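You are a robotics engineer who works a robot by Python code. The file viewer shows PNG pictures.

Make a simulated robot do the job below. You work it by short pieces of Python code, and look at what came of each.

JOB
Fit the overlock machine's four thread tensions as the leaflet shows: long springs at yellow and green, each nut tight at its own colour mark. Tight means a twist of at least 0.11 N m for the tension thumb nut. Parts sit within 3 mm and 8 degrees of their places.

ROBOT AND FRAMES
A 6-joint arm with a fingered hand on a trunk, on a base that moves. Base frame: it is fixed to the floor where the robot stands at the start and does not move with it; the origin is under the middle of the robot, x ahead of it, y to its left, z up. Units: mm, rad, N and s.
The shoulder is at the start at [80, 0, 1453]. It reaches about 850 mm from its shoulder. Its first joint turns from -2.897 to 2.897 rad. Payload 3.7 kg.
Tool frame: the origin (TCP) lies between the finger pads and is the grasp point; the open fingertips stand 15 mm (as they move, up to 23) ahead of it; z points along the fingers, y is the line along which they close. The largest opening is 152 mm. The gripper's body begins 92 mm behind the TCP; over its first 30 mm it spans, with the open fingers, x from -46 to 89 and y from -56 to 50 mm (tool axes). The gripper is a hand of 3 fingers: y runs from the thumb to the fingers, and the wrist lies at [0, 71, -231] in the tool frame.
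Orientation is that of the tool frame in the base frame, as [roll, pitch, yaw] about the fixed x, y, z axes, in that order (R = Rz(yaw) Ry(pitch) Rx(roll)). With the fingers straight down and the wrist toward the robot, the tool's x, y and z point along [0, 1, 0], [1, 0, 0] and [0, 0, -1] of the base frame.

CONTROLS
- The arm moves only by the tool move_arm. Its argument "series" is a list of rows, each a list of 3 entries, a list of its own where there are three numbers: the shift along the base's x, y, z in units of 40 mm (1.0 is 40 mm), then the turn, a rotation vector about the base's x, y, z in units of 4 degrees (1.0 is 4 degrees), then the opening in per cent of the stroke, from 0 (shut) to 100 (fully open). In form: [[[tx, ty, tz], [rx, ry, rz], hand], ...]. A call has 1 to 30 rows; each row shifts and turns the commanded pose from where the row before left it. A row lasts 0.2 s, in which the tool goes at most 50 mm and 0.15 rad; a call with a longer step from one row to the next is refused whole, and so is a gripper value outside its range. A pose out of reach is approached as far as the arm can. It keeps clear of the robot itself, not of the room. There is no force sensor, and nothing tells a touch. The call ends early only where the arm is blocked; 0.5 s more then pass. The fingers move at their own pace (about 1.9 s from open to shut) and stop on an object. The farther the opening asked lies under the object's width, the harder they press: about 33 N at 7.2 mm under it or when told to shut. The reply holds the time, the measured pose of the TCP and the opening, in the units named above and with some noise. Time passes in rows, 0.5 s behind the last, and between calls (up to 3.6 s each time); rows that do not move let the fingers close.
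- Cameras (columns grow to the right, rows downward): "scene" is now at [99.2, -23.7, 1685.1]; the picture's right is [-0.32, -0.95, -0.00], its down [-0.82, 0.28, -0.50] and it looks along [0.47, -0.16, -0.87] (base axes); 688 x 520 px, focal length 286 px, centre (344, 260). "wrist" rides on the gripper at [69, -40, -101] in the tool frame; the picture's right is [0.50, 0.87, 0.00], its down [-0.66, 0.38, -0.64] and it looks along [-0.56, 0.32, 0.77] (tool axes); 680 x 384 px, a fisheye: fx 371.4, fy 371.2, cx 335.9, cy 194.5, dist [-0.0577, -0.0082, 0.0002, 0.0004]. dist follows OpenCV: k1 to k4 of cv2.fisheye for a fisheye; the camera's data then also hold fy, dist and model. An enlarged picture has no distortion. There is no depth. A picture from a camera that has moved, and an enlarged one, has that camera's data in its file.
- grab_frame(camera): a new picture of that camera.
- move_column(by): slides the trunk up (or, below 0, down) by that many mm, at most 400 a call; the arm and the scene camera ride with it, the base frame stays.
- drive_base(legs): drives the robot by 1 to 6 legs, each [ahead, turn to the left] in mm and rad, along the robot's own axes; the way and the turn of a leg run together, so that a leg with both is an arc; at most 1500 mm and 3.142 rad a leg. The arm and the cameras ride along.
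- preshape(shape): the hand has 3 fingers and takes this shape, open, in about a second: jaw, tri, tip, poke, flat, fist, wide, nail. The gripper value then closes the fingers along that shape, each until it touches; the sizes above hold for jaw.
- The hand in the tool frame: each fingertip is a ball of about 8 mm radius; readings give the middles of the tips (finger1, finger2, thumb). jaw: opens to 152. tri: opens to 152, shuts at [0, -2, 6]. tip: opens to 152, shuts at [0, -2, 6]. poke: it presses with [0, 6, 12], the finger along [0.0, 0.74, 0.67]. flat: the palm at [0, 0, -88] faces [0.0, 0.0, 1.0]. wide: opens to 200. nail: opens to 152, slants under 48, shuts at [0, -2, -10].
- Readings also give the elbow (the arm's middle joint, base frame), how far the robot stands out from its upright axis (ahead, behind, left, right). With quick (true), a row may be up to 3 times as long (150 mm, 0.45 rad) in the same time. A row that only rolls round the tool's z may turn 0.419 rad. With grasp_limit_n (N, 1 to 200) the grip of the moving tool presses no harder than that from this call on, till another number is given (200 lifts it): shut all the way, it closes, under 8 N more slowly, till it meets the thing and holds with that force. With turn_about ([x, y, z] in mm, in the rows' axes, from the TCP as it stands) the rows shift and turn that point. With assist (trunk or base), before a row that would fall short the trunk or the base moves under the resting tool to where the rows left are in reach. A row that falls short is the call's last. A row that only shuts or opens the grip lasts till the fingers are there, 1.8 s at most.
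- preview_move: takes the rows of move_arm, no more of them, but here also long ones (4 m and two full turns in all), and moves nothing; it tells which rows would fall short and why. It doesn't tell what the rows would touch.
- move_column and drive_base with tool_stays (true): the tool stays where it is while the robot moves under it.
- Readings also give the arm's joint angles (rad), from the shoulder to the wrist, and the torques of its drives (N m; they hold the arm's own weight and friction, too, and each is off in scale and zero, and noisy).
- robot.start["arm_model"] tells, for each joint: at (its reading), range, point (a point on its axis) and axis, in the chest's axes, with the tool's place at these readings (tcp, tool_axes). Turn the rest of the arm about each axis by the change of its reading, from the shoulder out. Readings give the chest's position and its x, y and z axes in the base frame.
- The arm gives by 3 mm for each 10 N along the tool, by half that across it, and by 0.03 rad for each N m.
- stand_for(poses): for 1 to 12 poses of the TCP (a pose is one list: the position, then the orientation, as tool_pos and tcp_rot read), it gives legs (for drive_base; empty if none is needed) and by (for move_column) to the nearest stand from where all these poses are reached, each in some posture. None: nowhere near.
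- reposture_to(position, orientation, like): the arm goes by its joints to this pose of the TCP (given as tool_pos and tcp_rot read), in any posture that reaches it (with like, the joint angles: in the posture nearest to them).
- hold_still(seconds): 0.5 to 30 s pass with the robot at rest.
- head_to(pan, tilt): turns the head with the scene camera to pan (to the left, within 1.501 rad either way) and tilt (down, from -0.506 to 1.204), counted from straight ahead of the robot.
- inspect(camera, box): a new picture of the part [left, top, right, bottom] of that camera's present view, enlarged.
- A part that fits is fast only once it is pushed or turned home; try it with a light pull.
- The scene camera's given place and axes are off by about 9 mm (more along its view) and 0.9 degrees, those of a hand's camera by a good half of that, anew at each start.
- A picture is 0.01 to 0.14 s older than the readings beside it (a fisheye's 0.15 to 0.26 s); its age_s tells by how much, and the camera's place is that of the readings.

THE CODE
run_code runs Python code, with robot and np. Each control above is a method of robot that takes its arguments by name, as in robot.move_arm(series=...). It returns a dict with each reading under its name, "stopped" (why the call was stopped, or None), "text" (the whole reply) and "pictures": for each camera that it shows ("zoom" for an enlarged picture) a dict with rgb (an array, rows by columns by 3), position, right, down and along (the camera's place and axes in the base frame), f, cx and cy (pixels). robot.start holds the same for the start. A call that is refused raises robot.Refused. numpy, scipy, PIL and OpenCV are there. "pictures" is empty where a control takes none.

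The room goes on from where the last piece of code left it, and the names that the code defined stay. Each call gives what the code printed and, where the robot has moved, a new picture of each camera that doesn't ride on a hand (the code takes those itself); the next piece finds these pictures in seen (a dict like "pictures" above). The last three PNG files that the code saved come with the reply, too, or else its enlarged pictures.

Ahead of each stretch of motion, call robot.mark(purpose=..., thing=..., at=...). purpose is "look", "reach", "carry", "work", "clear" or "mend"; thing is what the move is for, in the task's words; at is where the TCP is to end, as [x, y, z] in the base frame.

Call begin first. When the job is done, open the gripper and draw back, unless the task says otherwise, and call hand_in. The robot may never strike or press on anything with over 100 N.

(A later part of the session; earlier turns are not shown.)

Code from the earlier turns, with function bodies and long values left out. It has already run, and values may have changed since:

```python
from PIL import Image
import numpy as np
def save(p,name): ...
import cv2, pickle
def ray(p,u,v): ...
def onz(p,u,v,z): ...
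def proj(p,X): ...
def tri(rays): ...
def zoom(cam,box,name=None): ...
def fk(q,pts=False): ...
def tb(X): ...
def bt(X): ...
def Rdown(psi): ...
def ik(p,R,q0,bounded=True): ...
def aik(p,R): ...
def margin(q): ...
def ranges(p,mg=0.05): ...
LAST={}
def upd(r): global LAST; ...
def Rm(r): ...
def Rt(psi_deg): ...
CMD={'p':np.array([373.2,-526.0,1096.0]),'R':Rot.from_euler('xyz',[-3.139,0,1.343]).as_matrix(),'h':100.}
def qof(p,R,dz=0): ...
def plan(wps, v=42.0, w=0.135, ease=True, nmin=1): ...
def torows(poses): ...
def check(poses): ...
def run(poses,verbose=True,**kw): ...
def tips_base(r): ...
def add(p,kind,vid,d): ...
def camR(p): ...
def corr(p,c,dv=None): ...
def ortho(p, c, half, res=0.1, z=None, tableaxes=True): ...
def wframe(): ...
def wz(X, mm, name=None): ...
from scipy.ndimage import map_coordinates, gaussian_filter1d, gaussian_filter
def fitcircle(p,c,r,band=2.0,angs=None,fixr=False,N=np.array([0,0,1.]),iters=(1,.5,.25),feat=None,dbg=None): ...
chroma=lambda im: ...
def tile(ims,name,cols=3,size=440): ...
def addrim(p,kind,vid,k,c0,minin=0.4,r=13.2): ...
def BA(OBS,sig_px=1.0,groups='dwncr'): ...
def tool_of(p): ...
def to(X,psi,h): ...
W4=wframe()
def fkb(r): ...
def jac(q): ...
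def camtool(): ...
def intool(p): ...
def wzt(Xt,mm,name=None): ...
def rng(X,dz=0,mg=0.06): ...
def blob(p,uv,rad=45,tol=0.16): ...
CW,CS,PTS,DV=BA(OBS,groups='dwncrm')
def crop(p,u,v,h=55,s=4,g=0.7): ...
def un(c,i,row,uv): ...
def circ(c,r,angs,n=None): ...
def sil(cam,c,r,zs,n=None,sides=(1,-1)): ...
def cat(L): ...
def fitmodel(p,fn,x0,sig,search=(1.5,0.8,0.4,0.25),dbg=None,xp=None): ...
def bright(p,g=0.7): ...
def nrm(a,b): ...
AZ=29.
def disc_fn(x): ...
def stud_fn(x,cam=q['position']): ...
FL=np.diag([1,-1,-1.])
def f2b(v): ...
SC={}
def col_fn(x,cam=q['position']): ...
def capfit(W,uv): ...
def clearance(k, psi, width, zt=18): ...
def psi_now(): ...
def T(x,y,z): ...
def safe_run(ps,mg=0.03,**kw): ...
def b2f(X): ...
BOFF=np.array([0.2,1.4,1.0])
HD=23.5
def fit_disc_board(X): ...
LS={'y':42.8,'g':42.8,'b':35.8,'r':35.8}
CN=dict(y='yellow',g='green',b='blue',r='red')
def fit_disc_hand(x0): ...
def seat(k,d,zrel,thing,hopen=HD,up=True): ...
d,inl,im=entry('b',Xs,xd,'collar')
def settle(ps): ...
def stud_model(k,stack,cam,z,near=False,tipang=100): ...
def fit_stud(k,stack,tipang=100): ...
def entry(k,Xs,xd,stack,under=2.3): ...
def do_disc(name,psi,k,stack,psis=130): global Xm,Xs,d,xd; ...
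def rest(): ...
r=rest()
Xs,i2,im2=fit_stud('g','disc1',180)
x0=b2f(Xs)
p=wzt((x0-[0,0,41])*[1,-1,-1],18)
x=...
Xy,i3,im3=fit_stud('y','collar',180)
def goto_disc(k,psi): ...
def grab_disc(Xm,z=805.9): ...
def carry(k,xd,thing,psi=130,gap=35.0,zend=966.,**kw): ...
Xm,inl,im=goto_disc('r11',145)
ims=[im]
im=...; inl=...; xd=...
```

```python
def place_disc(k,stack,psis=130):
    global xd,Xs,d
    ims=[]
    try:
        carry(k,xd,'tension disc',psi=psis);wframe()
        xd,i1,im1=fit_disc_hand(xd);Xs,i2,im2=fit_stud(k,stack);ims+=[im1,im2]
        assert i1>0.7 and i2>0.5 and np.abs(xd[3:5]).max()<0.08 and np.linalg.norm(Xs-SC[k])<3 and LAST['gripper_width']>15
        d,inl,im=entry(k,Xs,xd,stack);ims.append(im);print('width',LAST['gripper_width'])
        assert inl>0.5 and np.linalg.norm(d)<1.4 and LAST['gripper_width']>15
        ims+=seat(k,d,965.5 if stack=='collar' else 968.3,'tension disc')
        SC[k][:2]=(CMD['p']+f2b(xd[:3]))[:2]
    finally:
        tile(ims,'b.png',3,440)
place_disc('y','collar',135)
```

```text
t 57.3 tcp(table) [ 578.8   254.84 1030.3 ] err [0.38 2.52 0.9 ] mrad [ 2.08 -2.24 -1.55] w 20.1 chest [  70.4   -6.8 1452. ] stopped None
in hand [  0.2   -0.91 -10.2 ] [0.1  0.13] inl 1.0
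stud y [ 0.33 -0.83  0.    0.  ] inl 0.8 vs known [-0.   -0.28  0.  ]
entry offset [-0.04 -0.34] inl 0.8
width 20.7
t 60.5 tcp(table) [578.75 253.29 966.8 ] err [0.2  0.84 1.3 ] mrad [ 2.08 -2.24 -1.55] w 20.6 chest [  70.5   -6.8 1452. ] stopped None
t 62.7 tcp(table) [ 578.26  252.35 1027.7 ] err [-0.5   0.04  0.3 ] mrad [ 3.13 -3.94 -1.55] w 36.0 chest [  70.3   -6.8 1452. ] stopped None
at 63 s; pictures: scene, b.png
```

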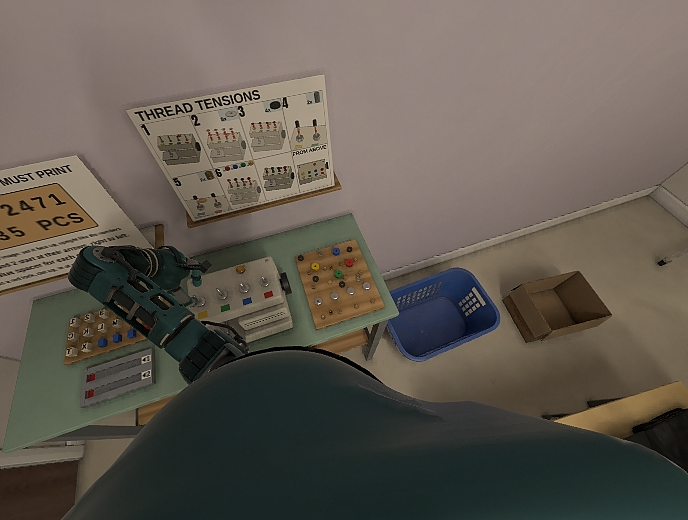

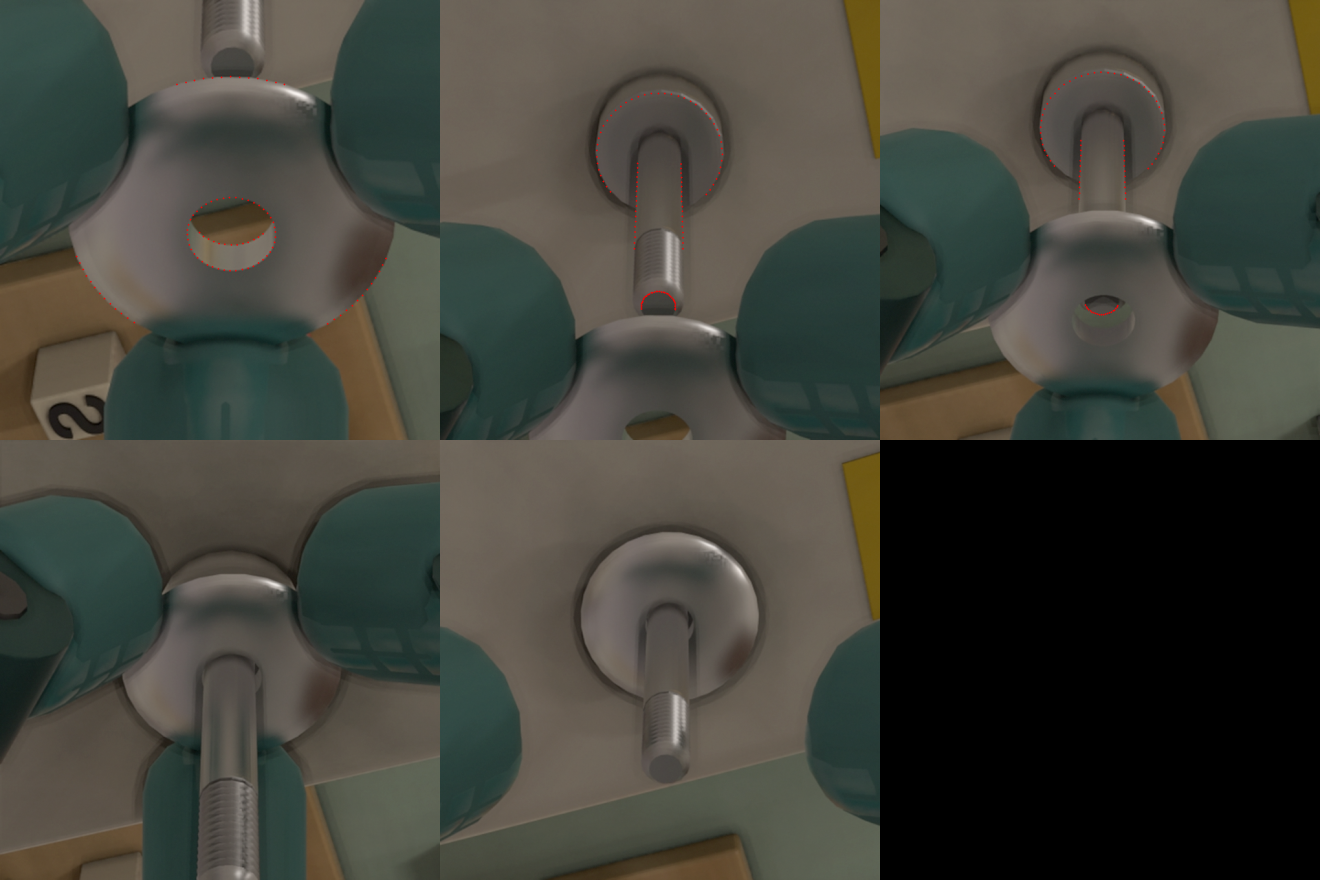

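```python
def place_disc(k,stack,psis=130):
    global xd,Xs,d
    ims=[]
    try:
        carry(k,xd,'tension disc',psi=psis,zend=969.);wframe()
        xd,i1,im1=fit_disc_hand(xd);Xs,i2,im2=fit_stud(k,stack);ims+=[im1,im2]
        assert i1>0.7 and i2>0.5 and np.abs(xd[3:5]).max()<0.08 and np.linalg.norm(Xs-SC[k])<3 and LAST['gripper_width']>15
        d,inl,im=entry(k,Xs,xd,stack);ims.append(im);print('width',LAST['gripper_width'])
        assert inl>0.5 and np.linalg.norm(d)<1.4 and LAST['gripper_width']>15
        ims+=seat(k,d,968.8,'tension disc')
        SC[k][:2]=(CMD['p']+f2b(xd[:3]))[:2]
    finally:
        tile(ims,'b.png',3,440)
def pick_disc(name,psi):
    global xd,Xm
    Xm,inl,im=goto_disc(name,psi);ims=[im]
    try:
        assert inl>0.7 and np.linalg.norm((Xm-PTS[name]+BOFF)[:2])<3
        xd,inl,im=grab_disc(Xm);ims.append(im)
        assert inl>0.55 and 18<LAST['gripper_width']<25 and np.abs(xd[3:5]).max()<0.06 and np.linalg.norm(xd[:2]-[-.4,-.9])<1.5
    finally: tile(ims,'a.png',2,440)
pick_disc('r21',138);place_disc('y','disc1',135)
```

```text
t 66.0 tcp(table) [546.81 -61.31 812.  ] err [0.11 1.82 1.  ] mrad [-3.18  3.88 -3.91] w 36.0 chest [  70.5   -6.9 1452. ] stopped None
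disc [  0.17  -0.95 -14.45] 1.0 vs map [-0.68  0.68 -0.45]
t 68.9 tcp(table) [547.17 -61.53 808.3 ] err [0.7  1.06 2.4 ] mrad [-3.58  2.39 -3.91] w 20.4 chest [  70.1   -7.1 1452. ] stopped None
[[15.6, 9.0, 5.7], [-17.3, 9.8, 6.1], [-0.5, -17.4, 6.1]] [0.62, 7.1, 2.03, 5.53, 0.05, 0.22, 0.36]
in hand [-0.73 -1.98 -9.71] [0.33 1.17] 0.9072164948453608
t 72.8 tcp(table) [ 578.7   252.66 1031.  ] err [0.22 1.65 1.6 ] mrad [ 1.81  5.82 -1.56] w 21.5 chest [  70.5   -6.8 1452. ] stopped None
in hand [-1.2  -2.18 -9.83] [ 0.18 -1.75] inl 0.97
stud y [ 0.49 -1.74  0.29 -0.04] inl 0.7 vs known [-0.91 -0.85  0.  ]
entry offset [-0.29  0.04] inl 0.86
width 20.4
t 76.0 tcp(table) [578.38 248.78 970.4 ] err [-0.04 -0.91  1.6 ] mrad [ 1.81  5.82 -1.56] w 21.9 chest [  70.4   -6.5 1452. ] stopped None
t 78.3 tcp(table) [ 577.16  250.45 1028.2 ] err [-0.84  0.99  0.8 ] mrad [ 1.81  5.82 -1.56] w 35.1 chest [  70.4   -6.8 1452. ] stopped None
at 78 s; pictures: scene, a.png, b.png
```

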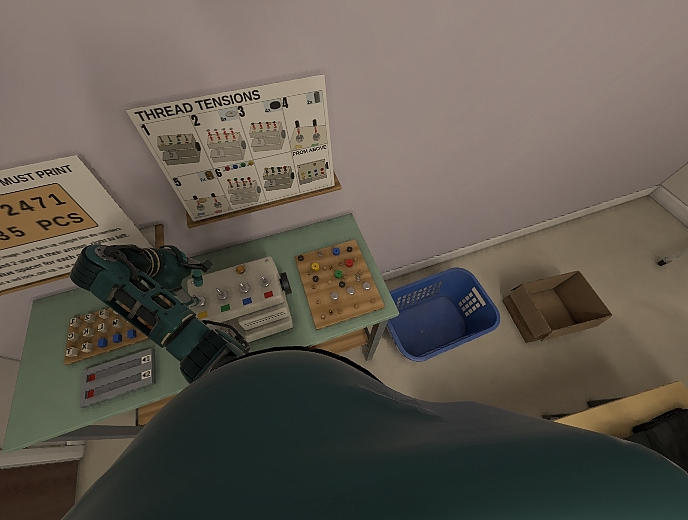

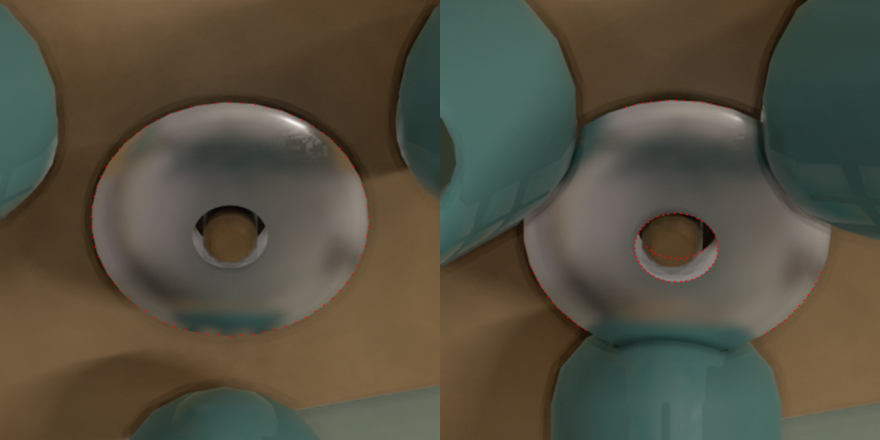

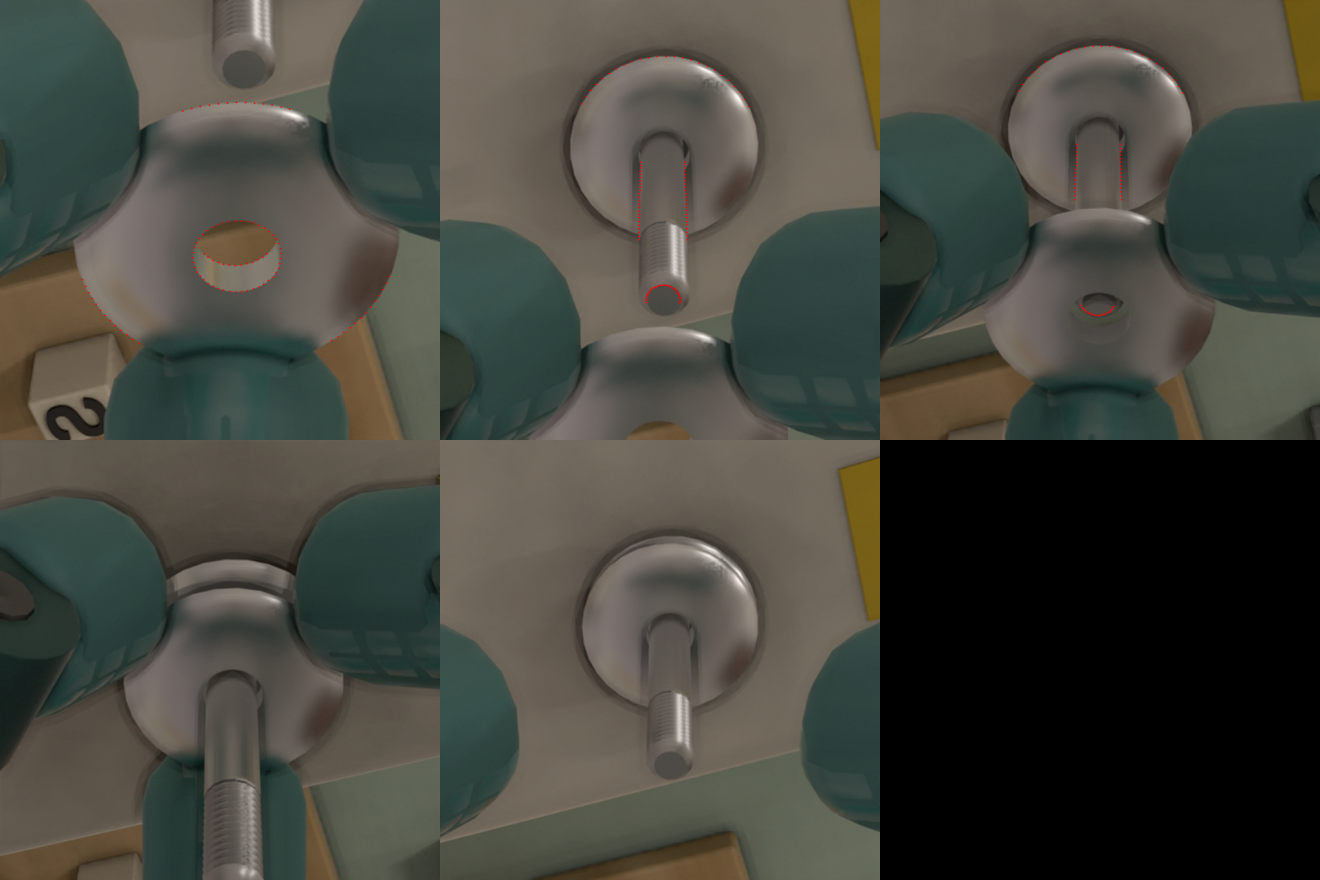

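```python
for k in ['r22','r23','r24']: print(k,[(p,round(clearance(k,p,36)[0]),clearance(k,p,36)[1]) for p in range(110,145,5)])
pick_disc('r22',133);place_disc('g','disc1',131)
```

```text
r22 [(110, 3, 'r12'), (115, 2, 'r12'), (120, 2, 'r12'), (125, 2, 'r12'), (130, 3, 'r12'), (135, 4, 'r12'), (140, 4, 'r21')]
r23 [(110, -3, 'wM'), (115, -1, 'wM'), (120, 1, 'wM'), (125, 0, 'sB'), (130, -1, 'sB'), (135, -1, 'sB'), (140, 0, 'sB')]
r24 [(110, 0, 'sB'), (115, 2, 'r14'), (120, 2, 'r14'), (125, 2, 'r14'), (130, 3, 'r14'), (135, 4, 'r14'), (140, 4, 'r23')]
t 81.7 tcp(table) [ 548.05 -120.7   812.1 ] err [0.12 0.49 1.1 ] mrad [ 0.98 -2.9   2.35] w 34.9 chest [  70.3   -7.  1452. ] stopped None
disc [  0.51  -1.72 -14.31] 1.0 vs map [-1.3   1.24 -0.31]
t 84.4 tcp(table) [ 547.96 -120.31  808.6 ] err [ 1.04 -0.1   2.7 ] mrad [ 0.48 -2.03  0.35] w 19.0 chest [  70.1   -6.9 1452. ] stopped None
[[14.4, 8.5, 6.3], [-16.5, 10.0, 5.7], [-0.3, -18.0, 5.6]] [0.92, 8.28, 1.91, 5.96, -0.26, 0.35, 0.33]
in hand [ -1.48  -1.43 -10.11] [-0.12  1.16] 0.8762886597938144
t 88.1 tcp(table) [ 579.93  190.69 1030.3 ] err [ 0.14 -0.05  0.9 ] mrad [ 0.99 -0.61  2.26] w 19.1 chest [  70.4   -6.9 1452. ] stopped None
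in hand [ -1.34  -1.47 -10.29] [-0.03  1.52] inl 1.0
stud g [-1.17 -2.46  0.09  0.08] inl 0.93 vs known [-0.75  0.77  0.  ]
entry offset [-0.17  0.05] inl 0.96
width 19.1
t 91.3 tcp(table) [579.81 192.51 969.9 ] err [0.87 0.92 1.1 ] mrad [ 0.99 -0.61  2.26] w 19.3 chest [  70.4   -6.8 1452. ] stopped None
t 93.5 tcp(table) [ 579.51  192.03 1029.2 ] err [0.47 0.52 1.8 ] mrad [-0.01 -3.4   2.26] w 34.4 chest [  70.4   -6.8 1452. ] stopped None
at 94 s; pictures: scene, a.png, b.png
```

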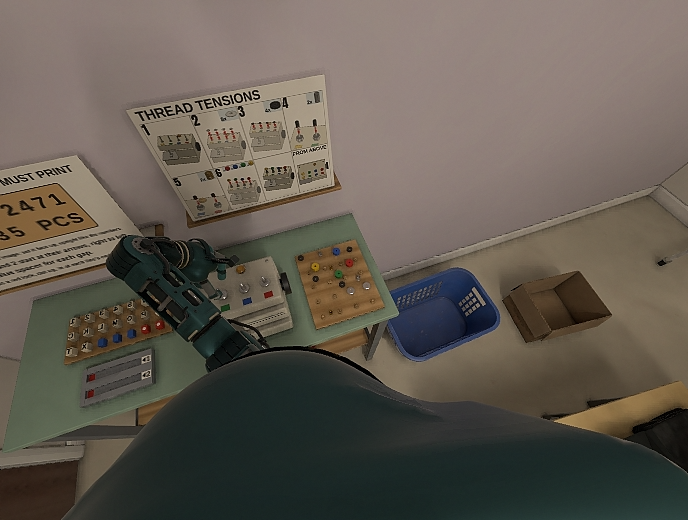

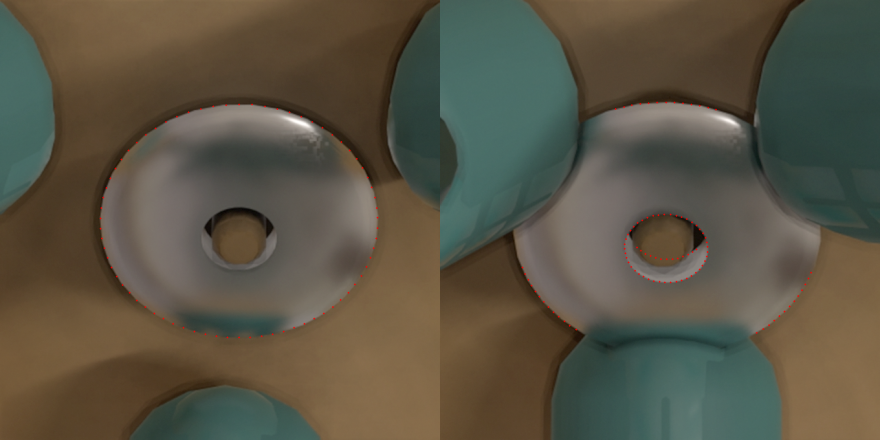

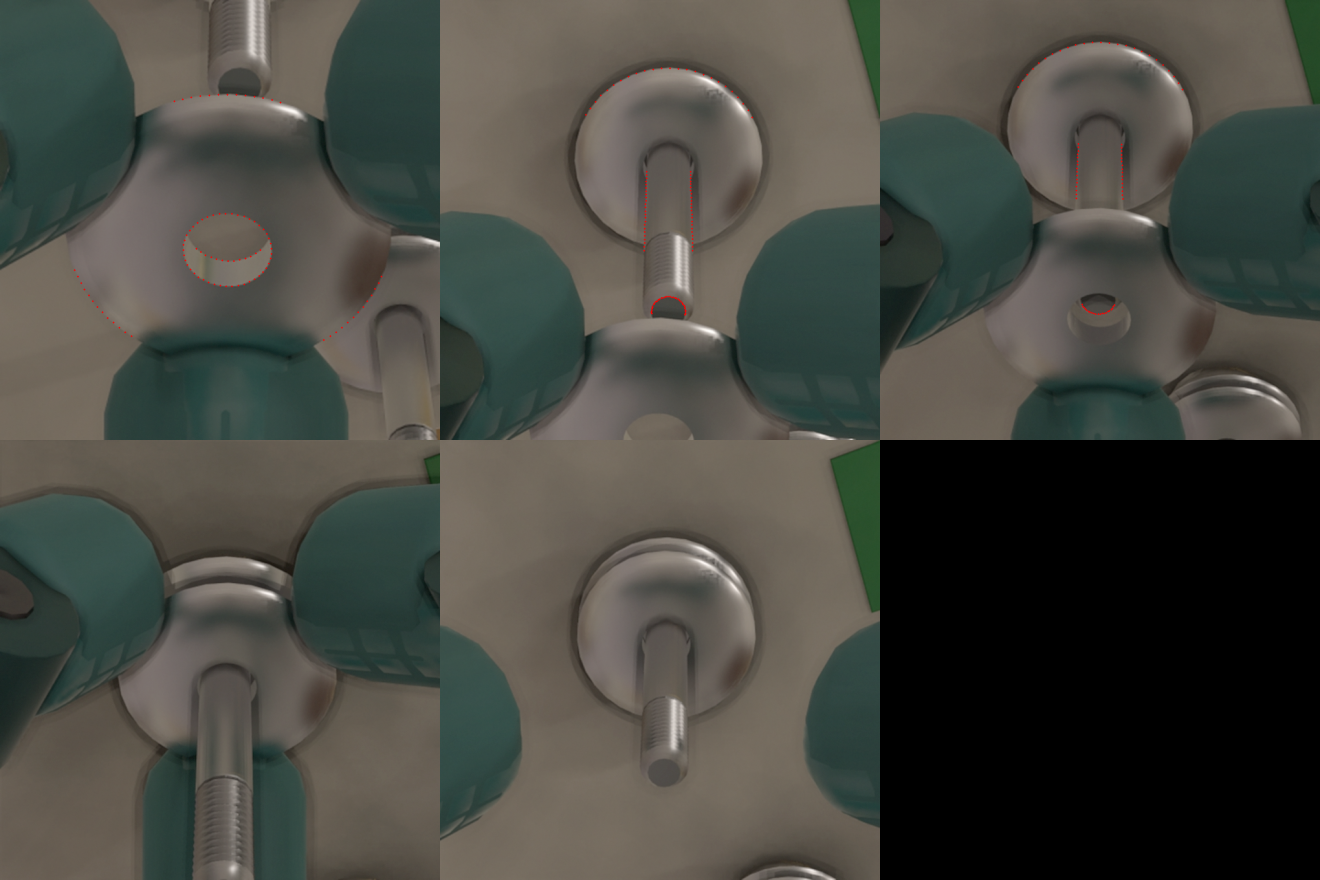

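```python
pick_disc('r24',131);place_disc('b','disc1',130)
```

```text
t 97.1 tcp(table) [ 550.39 -237.07  811.2 ] err [ 0.38 -0.26  0.2 ] mrad [ 0.99 -0.61  4.26] w 34.4 chest [  70.3   -6.9 1452. ] stopped None
disc [  0.38  -2.04 -14.37] 1.0 vs map [-1.29  1.63 -0.37]
t 99.6 tcp(table) [ 548.59 -235.12  808.6 ] err [0.   0.67 2.7 ] mrad [ 0.99 -0.61  2.26] w 20.8 chest [  70.1   -7.  1452. ] stopped None
[[16.7, 8.8, 6.4], [-15.9, 9.1, 6.2], [-0.2, -19.4, 6.0]] [1.0, 11.74, 1.99, 5.44, -0.28, 0.71, 0.37]
in hand [  0.21  -0.95 -10.13] [1.08 0.67] 0.8556701030927835
t 103.0 tcp(table) [ 583.27  131.58 1022.5 ] err [ 1.18 -0.36  0.1 ] mrad [-0.53 -0.27  1.71] w 19.9 chest [  70.4   -6.8 1452. ] stopped None
in hand [-0.24 -0.85 -9.99] [1.08 1.75] inl 0.99
stud b [ 0.78 -1.86 -0.36 -1.1 ] inl 0.75 vs known [-0.92  0.56  0.  ]
entry offset [-1.39 -0.21] inl 0.95
width 19.9
Traceback (most recent call last):
  File "code48", line 2, in <module>
    pick_disc('r24',131);place_disc('b','disc1',130)
                         ~~~~~~~~~~^^^^^^^^^^^^^^^^^
  File "code46", line 10, in place_disc
    assert inl>0.5 and np.linalg.norm(d)<1.4 and LAST['gripper_width']>15
           ^^^^^^^^^^^^^^^^^^^^^^^^^^^^^^^^^^^^^^^^^^^^^^^^^^^^^^^^^^^^^^
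AssertionError
at 104 s; pictures: scene, a.png, b.png
```

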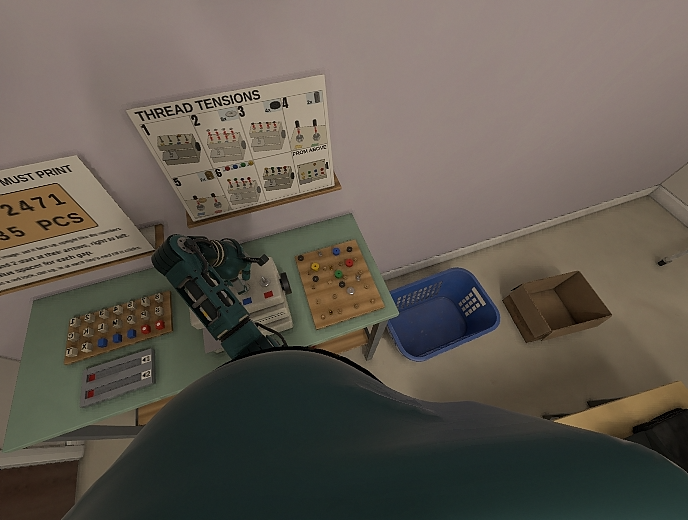

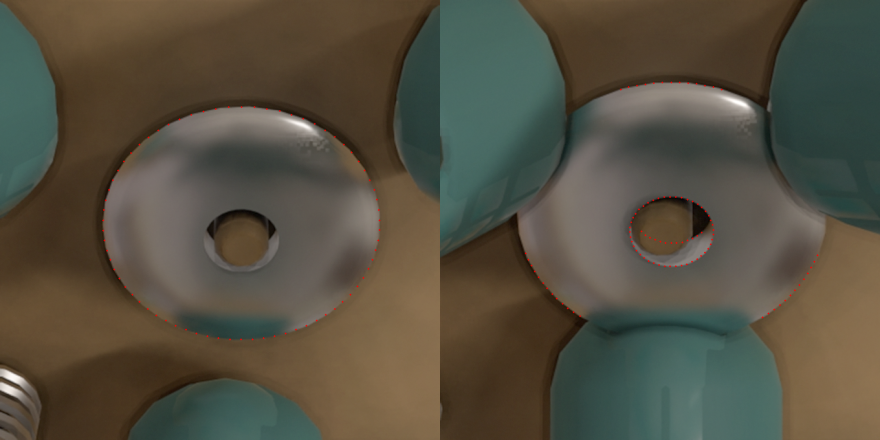

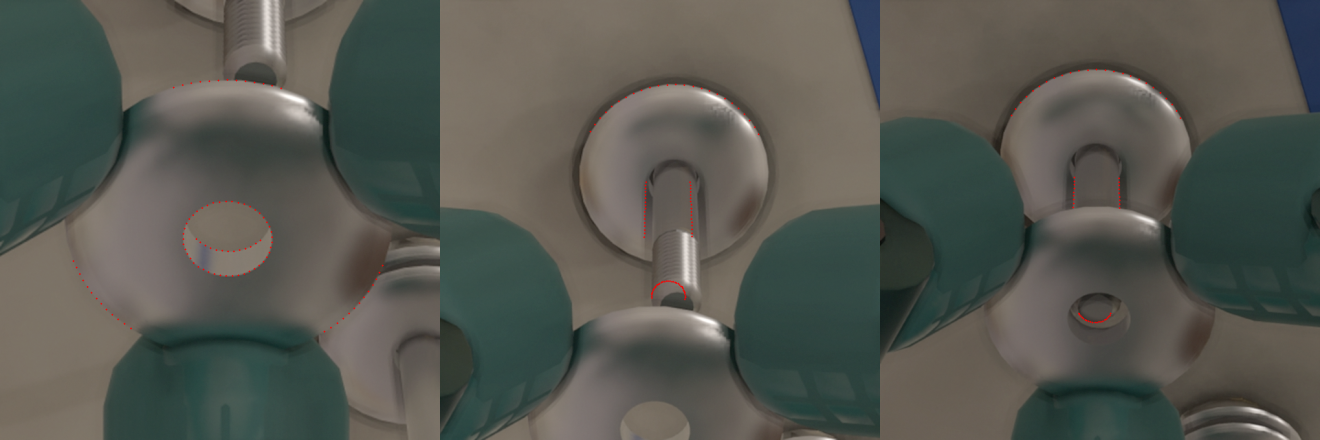

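```python
def gridscore(p,fn,x0,R=3.5,step=0.2):
    img=gaussian_filter(np.log(np.asarray(p['rgb']).astype(float)+20),(1.5,1.5,0));gy,gx=np.gradient(img,axis=(0,1));best=(-1,None)
    P,T_=fn(x0);u=proj(p,P);t=proj(p,P+0.01*T_)-u;t/=np.linalg.norm(t,axis=1)[:,None];n=np.c_[-t[:,1],t[:,0]]
    ux=proj(p,P+[1,0,0])-u;uy=proj(p,P+[0,1,0])-u;H,W_=img.shape[:2]
    for a in np.arange(-R,R+.01,step):
        for b in np.arange(-R,R+.01,step):
            U=np.rint(u+a*ux+b*uy).astype(int);i=np.clip(U[:,1],0,H-1);j=np.clip(U[:,0],0,W_-1)
            s=np.sqrt(np.minimum(np.linalg.norm(gx[i,j]*n[:,:1]+gy[i,j]*n[:,1:],axis=1),0.06)).mean()
            if s>best[0]:best=(s,a,b)
    x=np.array(x0,float);x[:2]+=best[1:];return x
def fit_stud(k,stack,tipang=100):
    x0=b2f(SC[k]);L=LS[k];p=wzt((x0-[0,0,L*0.45])*[1,-1,-1],26);q=intool(p);im=bright(p);fn=stud_model(k,stack,q['position'],x0[2],tipang=tipang)
    x,inl=fitmodel(q,fn,gridscore(q,fn,np.r_[x0[:2],0,0]),[3,3,.3,.3],search=(.7,.4,.25),dbg=im);X=CMD['p']+f2b([x[0],x[1],x0[2]])
    print('stud',k,x,'inl',round(inl,2),'vs known',X-SC[k]);return X,inl,im
wframe();x0=b2f(Xs);p=wzt((x0-[0,0,15])*[1,-1,-1],26);q=intool(p);im=bright(p);fn=stud_model('b','disc1',q['position'],x0[2],near=True)
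g=gridscore(q,fn,np.r_[x0[:2],0,0]);x,inl=fitmodel(q,fn,g,[3,3,.3,.3],search=(.7,.4,.25),dbg=im);print(g,x,inl,x[:2]-xd[:2])
xd2,i1,im1=fit_disc_hand(xd)
tile([im,im1],'a.png',2,680)
```

```text
[0.46 0.25 0.   0.  ] [ 0.94  0.36 -0.56 -0.1 ] 0.75 [1.18 1.21]
in hand [ -0.3   -0.88 -10.06] [1.2 1.7] inl 0.99
at 104 s; pictures: a.png
```

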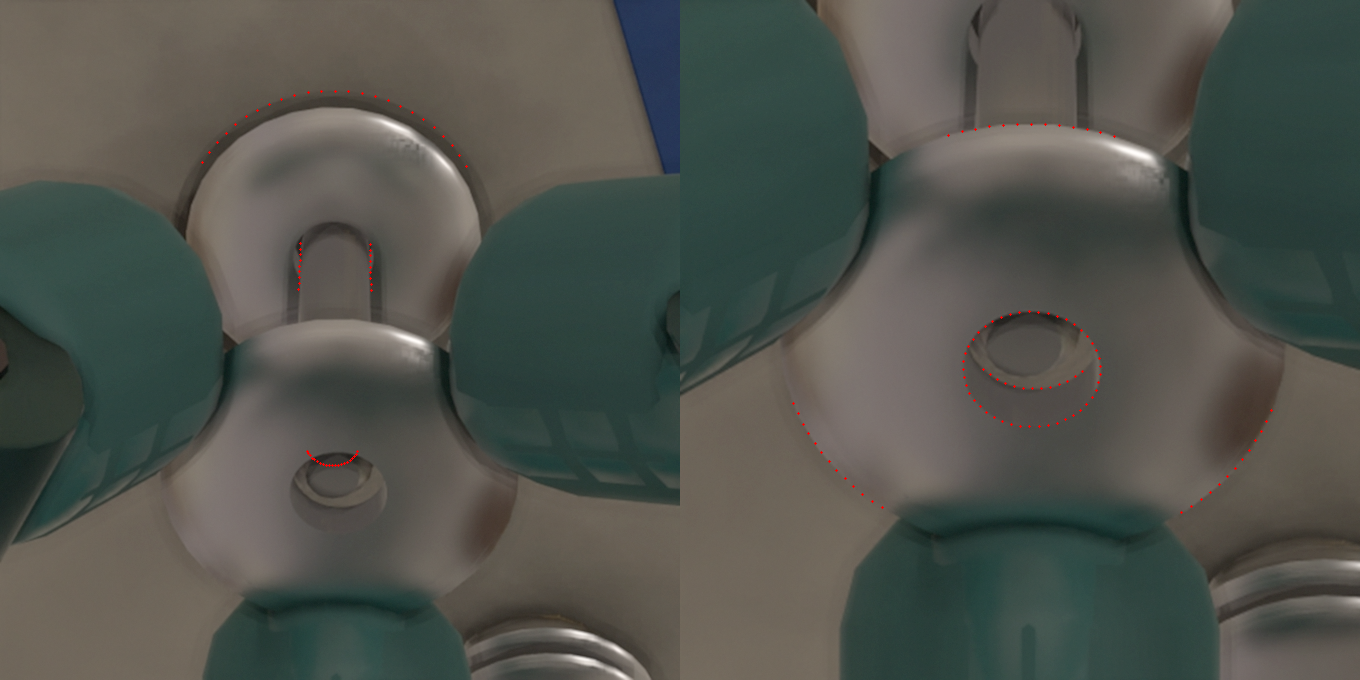

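```python
ims=seat('b',np.array([-1.3,-0.22]),968.8,'tension disc');tile(ims,'a.png',2,500)
SC['b'][:2]=(CMD['p']+f2b(xd[:3]))[:2];print({k:tb(v) for k,v in SC.items()})
```

```text
t 105.9 tcp(table) [581.65 131.92 969.9 ] err [-0.02 -0.89  1.1 ] mrad [1.42 0.72 1.71] w 19.1 chest [  70.8   -7.  1452. ] stopped None
t 108.2 tcp(table) [ 581.91  133.42 1019.7 ] err [ 0.58  0.51 -0.7 ] mrad [ 1.43 -1.52  4.71] w 34.9 chest [  70.4   -6.9 1452. ] stopped None
{'r': array([583.98,  73.02, 987.4 ]), 'y': array([577.52, 252.07, 994.4 ]), 'g': array([579.22, 193.41, 994.4 ]), 'b': array([581.1, 133.6, 987.4])}
at 108 s; pictures: scene, a.png
```

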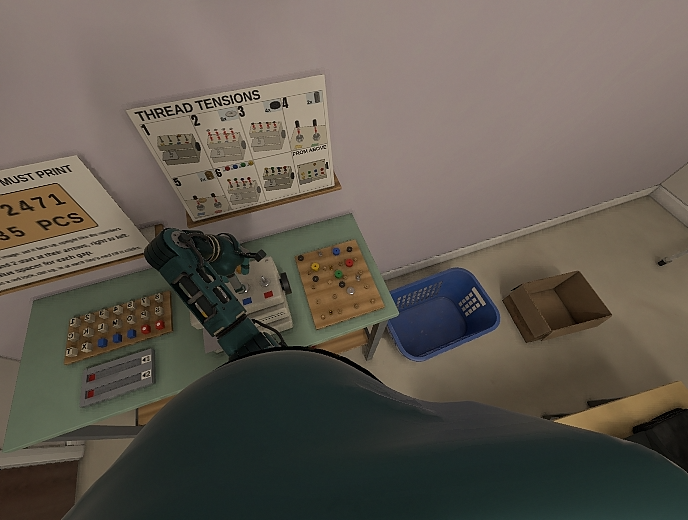

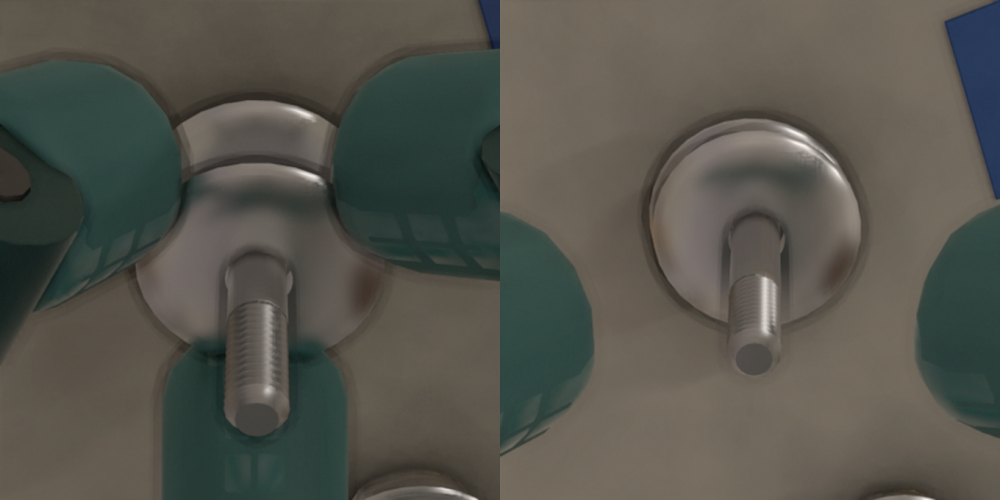

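```python
BOFF=np.array([1.0,0.3,1.0]);HD=21.7
Xm,inl,im=goto_disc('r23',117)
p=zoom('wrist',[150,60,520,330]);tile([im,bright(p)],'a.png',2,680);print(LAST['gripper_width'],LAST['fingertips'])
```

```text
t 111.1 tcp(table) [ 548.78 -177.03  811.5 ] err [1.11 0.85 0.5 ] mrad [ 5.91 -0.61  2.61] w 34.0 chest [  70.4   -7.1 1452. ] stopped None
disc [  0.26  -0.91 -14.43] 1.0 vs map [-0.47  0.82 -0.43]
34.0 [[21.7, 13.5, 6.0], [-21.0, 13.0, 6.0], [-0.2, -25.2, 5.1]]
at 112 s; pictures: scene, a.png
```

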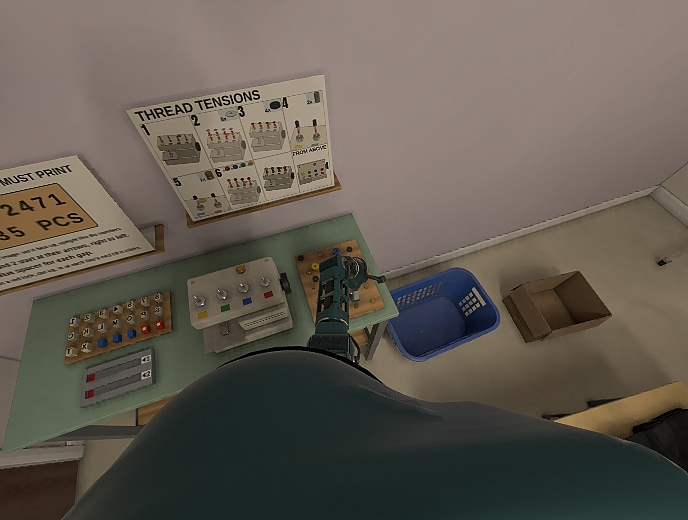

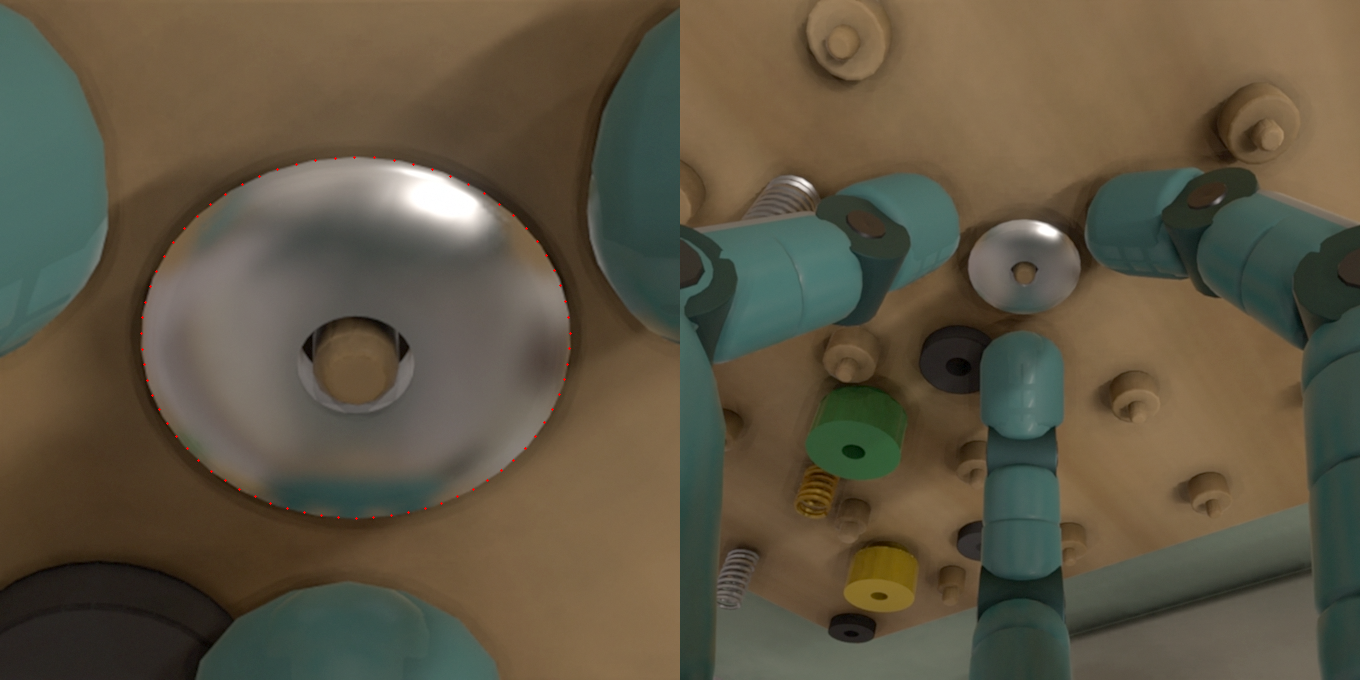

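```python
R=CMD['R'];xy=(Xm-f2b([0.2,-0.4,0]))[:2]
r=safe_run([(np.r_[xy,807.5],R,HD),(np.r_[xy,805.9],R,0)]+[(np.r_[xy,805.9],R,0)]*3,grasp_limit_n=4.5)
print(r['fingertips']);wframe();p=wzt([0,0,9],18);im=bright(p)
xd,inl=fitmodel(intool(p),disc_fn,[-.4,-.6,-9.5,0,0,3.5,1.8,1.8],[3,3,2,.1,.1,.05,.1,.1],search=(2,1,.5,.25),dbg=im);print('in hand',xd[:3],xd[3:5]*57.3,inl)
tile([im,bright(zoom('wrist',[150,60,520,330]))],'a.png',2,500)
assert inl>0.55 and 18<LAST['gripper_width']<25 and np.abs(xd[3:5]).max()<0.06 and np.linalg.norm(xd[:2]-[-.4,-.9])<1.5
HD=23.5
_carry=carry
def carry(*a,**k):
    r=_carry(*a,**k);return rest()
place_disc('r','disc1',130)
```

```text
t 112.9 tcp(table) [ 547.59 -178.96  807.4 ] err [-0.31 -1.22  1.5 ] mrad [ 2.02 -1.56  2.61] w 21.6 chest [  70.3   -7.1 1452. ] stopped None
[[17.2, 10.4, 5.6], [-16.1, 9.4, 6.4], [-0.2, -17.9, 5.9]]
in hand [  0.02  -0.9  -10.08] [-0.26  0.25] 0.9175257731958762
t 115.9 tcp(table) [ 584.57   72.82 1022.9 ] err [0.1  0.46 0.5 ] mrad [ 0.98  3.84 -7.29] w 20.5 chest [  70.4   -6.7 1452. ] stopped None
in hand [-0.4  -0.94 -9.97] [0.23 0.62] inl 0.99
stud r [ 0.74 -2.64  0.02  0.01] inl 0.9 vs known [-1.42  1.23  0.  ]
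entry offset [0.05 0.22] inl 0.92
width 20.5
t 119.4 tcp(table) [582.96  73.57 968.6 ] err [ 0.43  0.78 -0.2 ] mrad [ 0.98  3.84 -7.29] w 20.5 chest [  70.4   -6.9 1452. ] stopped None
t 121.9 tcp(table) [ 583.24   72.81 1021.8 ] err [ 0.53 -0.02  1.4 ] mrad [ 1.87  2.05 -7.29] w 35.1 chest [  70.4   -6.9 1452. ] stopped None
at 122 s; pictures: scene, a.png, b.png
```

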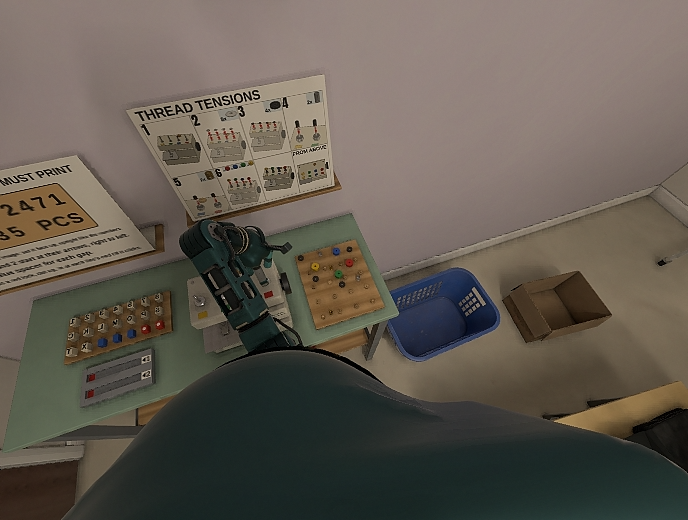

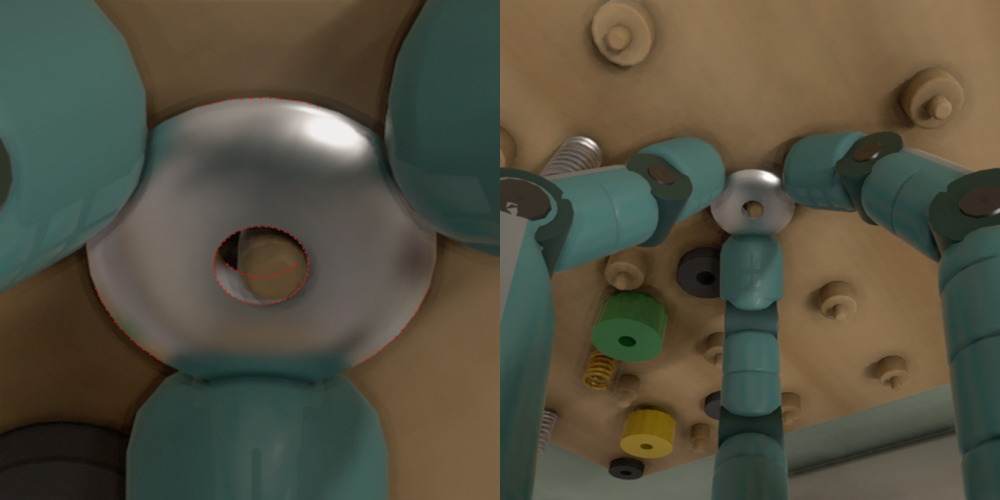

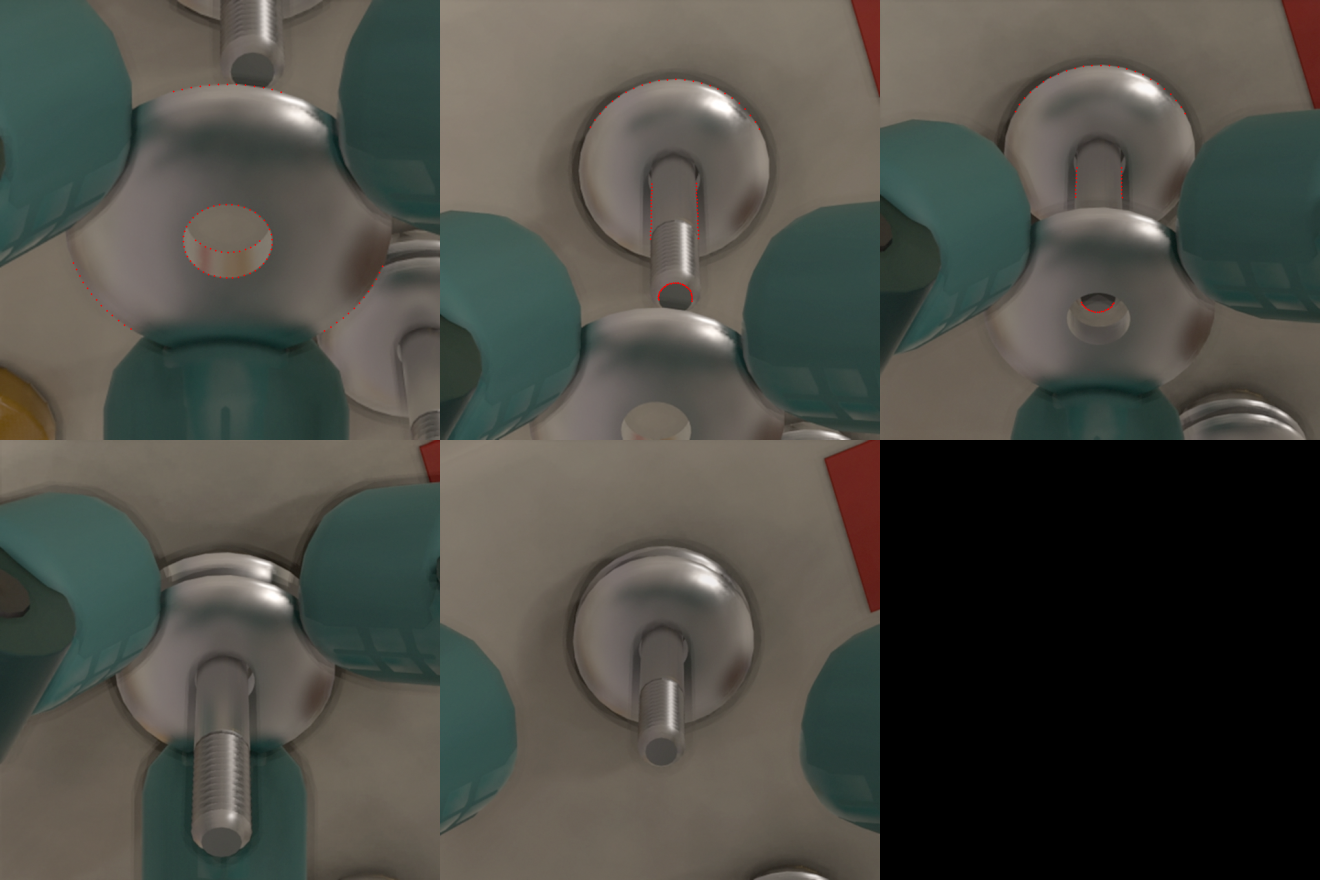

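```python
X=PTS['wM']-BOFF;t=tb(X)
robot.mark(purpose='reach',thing='black washer',at=[float(X[0]),float(X[1]),798.])
safe_run(plan([(T(575,-30,1015),Rt(124),HD),(T(t[0],-130,950),Rt(112),HD)],v=46))
r=upd(robot.preshape(shape='nail'));print(r['text']);CMD['h']=100
ps=plan([(T(t[0],t[1],860),Rt(105),21)],v=20);ps=[(p,R,21) for p,R,h in ps]
safe_run(ps,grasp_limit_n=20);r=rest();print(r['fingertips'],r['gripper_width'])
WN=wframe();save(WN,'a.png');pN=zoom('wrist',[190,60,480,330]);Image.fromarray(bright(pN)).save('b.png')
```

```text
t 123.7 tcp(table) [ 582.56 -128.5   949.8 ] err [ 0.7   1.38 -0.2 ] mrad [ 0.89 -1.89  1.87] w 35.1 chest [  70.    -7.6 1453.6] stopped None
time_s: 124.6
tool_pos: [537.6, -259.0, 949.8]
tcp_rot: [-3.14, 0.002, -2.987]
gripper_width: 144.6
shape: nail
fingertips: [[71.8, 41.8, 7.5], [-71.8, 41.2, 7.1], [0.4, -84.3, 7.2]]
joint angles: [0.178, 0.353, 0.0, 1.489, -0.579, -1.443, -2.178]
joint torques: [1.31, 11.62, 1.91, 6.43, -0.5, 0.48, 0.3]
elbow: [285.8, -87.3, 1143.2]
trunk travel left (down, up): [-813.0, 27.0]
robot x, y, heading: [73.6, -8.3, -0.229]
stands out: [577.0, 268.0, 304.0, 304.0]
chest position: [69.6, -8.2, 1452.4]
chest axes: [[0.9739, -0.227, -0.0001], [0.227, 0.9739, 0.0002], [0.0, -0.0002, 1.0]]
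head pan, tilt: [-0.328, 1.047]
t 126.4 tcp(table) [ 583.61 -157.84  861.2 ] err [1.53 0.32 1.2 ] mrad [5.52 2.18 4.04] w 58.1 chest [  69.7   -8.1 1452.4] stopped None
[[19.9, 12.4, -9.6], [-20.7, 11.9, -10.6], [0.1, -27.8, -7.9]] 32.8
at 127 s; pictures: scene, a.png, b.png
```

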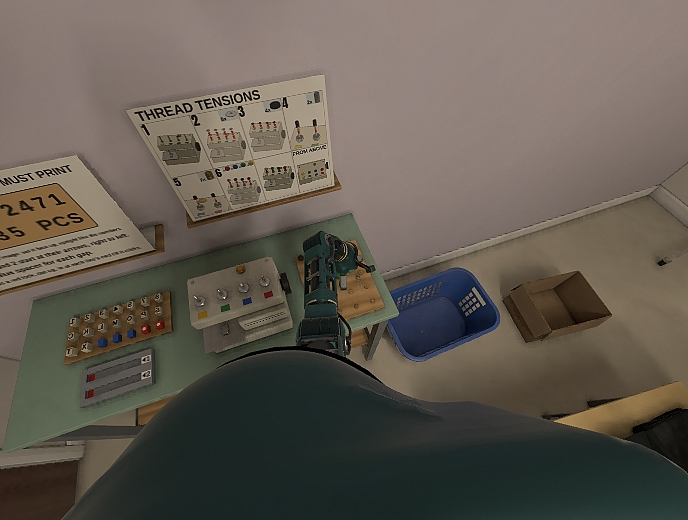

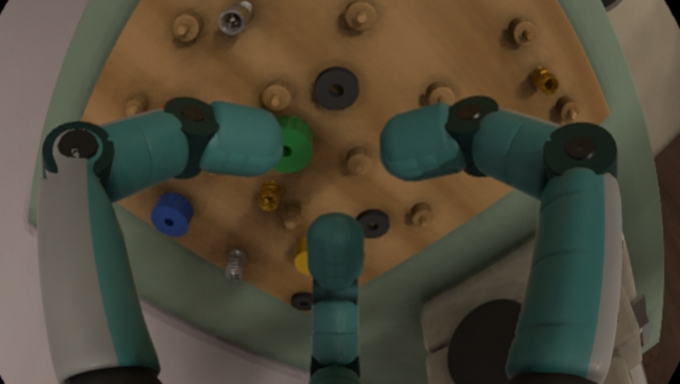

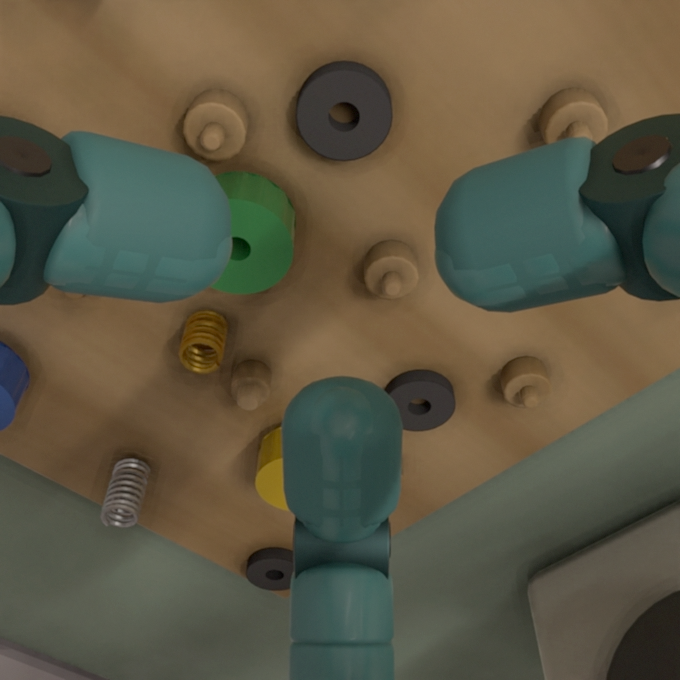

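```python
print('nail distal',capfit(WN,(474,110)),'mid',capfit(WN,(579,146)))
def capfitL(W,uv):
    q=intool(W);o,d=ray(q,*uv);e=np.array([0,1.,0]);n=np.array([1.,0,0]);X=o+d*(10.5-o@n)/(d@n);return X@e,X[2]
print('thumb distal',capfitL(WN,(194,112)),'mid',capfitL(WN,(77,143)), 'jaw41 thumb',capfitL(W4,(229,119)),capfitL(W4,(118,146)))
ims=[]
for X in np.array(LAST['fingertips']):
    p=wzt(X+[X[0]*.3,X[1]*.3,0],24);q=intool(p);im=bright(p,0.55);X=X*[1,-1,-1]
    d=X-q['position'];e1=np.cross(d,[0,0,1]);e1/=np.linalg.norm(e1);e2=np.cross(d,e1);e2/=np.linalg.norm(e2)
    for a in np.radians(np.arange(0,360,5)):
        u=proj(q,X+8*(np.cos(a)*e1+np.sin(a)*e2));cv2.circle(im,(int(u[0]),int(u[1])),1,(255,255,0),-1)
    ims.append(im)
tile(ims,'a.png',3,460)
ZBc=787.3
x0=b2f(np.r_[(PTS['wM']-BOFF)[:2],ZBc+5.5]);p=wzt(x0*[1,-1,-1],16);im=bright(p,0.5);q=intool(p)
fn=lambda x:cat([circ([x[0],x[1],x0[2]],x[2],AZ+np.arange(70,291,5)),circ([x[0],x[1],x0[2]],x[3],np.arange(0,360,10)),circ([x[0],x[1],x0[2]-x[4]],x[2],AZ+np.arange(-70,71,5))])
x,inl=fitmodel(q,fn,gridscore(q,fn,[x0[0],x0[1],10.5,3.4,5.5]),[3,3,1,1,1],dbg=im);print(x0,x,inl)
Image.fromarray(im).save('b.png')
```

```text
nail distal (np.float64(48.19378383064318), np.float64(16.307156719018806)) mid (np.float64(64.59712613038738), np.float64(44.481370117967344))
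thumb distal (np.float64(47.80762398960451), np.float64(16.564653112914172)) mid (np.float64(67.65755887819884), np.float64(44.83089555415818)) jaw41 thumb (np.float64(38.38569778403104), np.float64(12.829493540121405)) (np.float64(58.75738954092519), np.float64(40.25461800550399))
[  0.   -0.  -67.2] [ 0.01 -0.55 10.93  3.57  5.2 ] 0.8090909090909091
at 127 s; pictures: a.png, b.png
```

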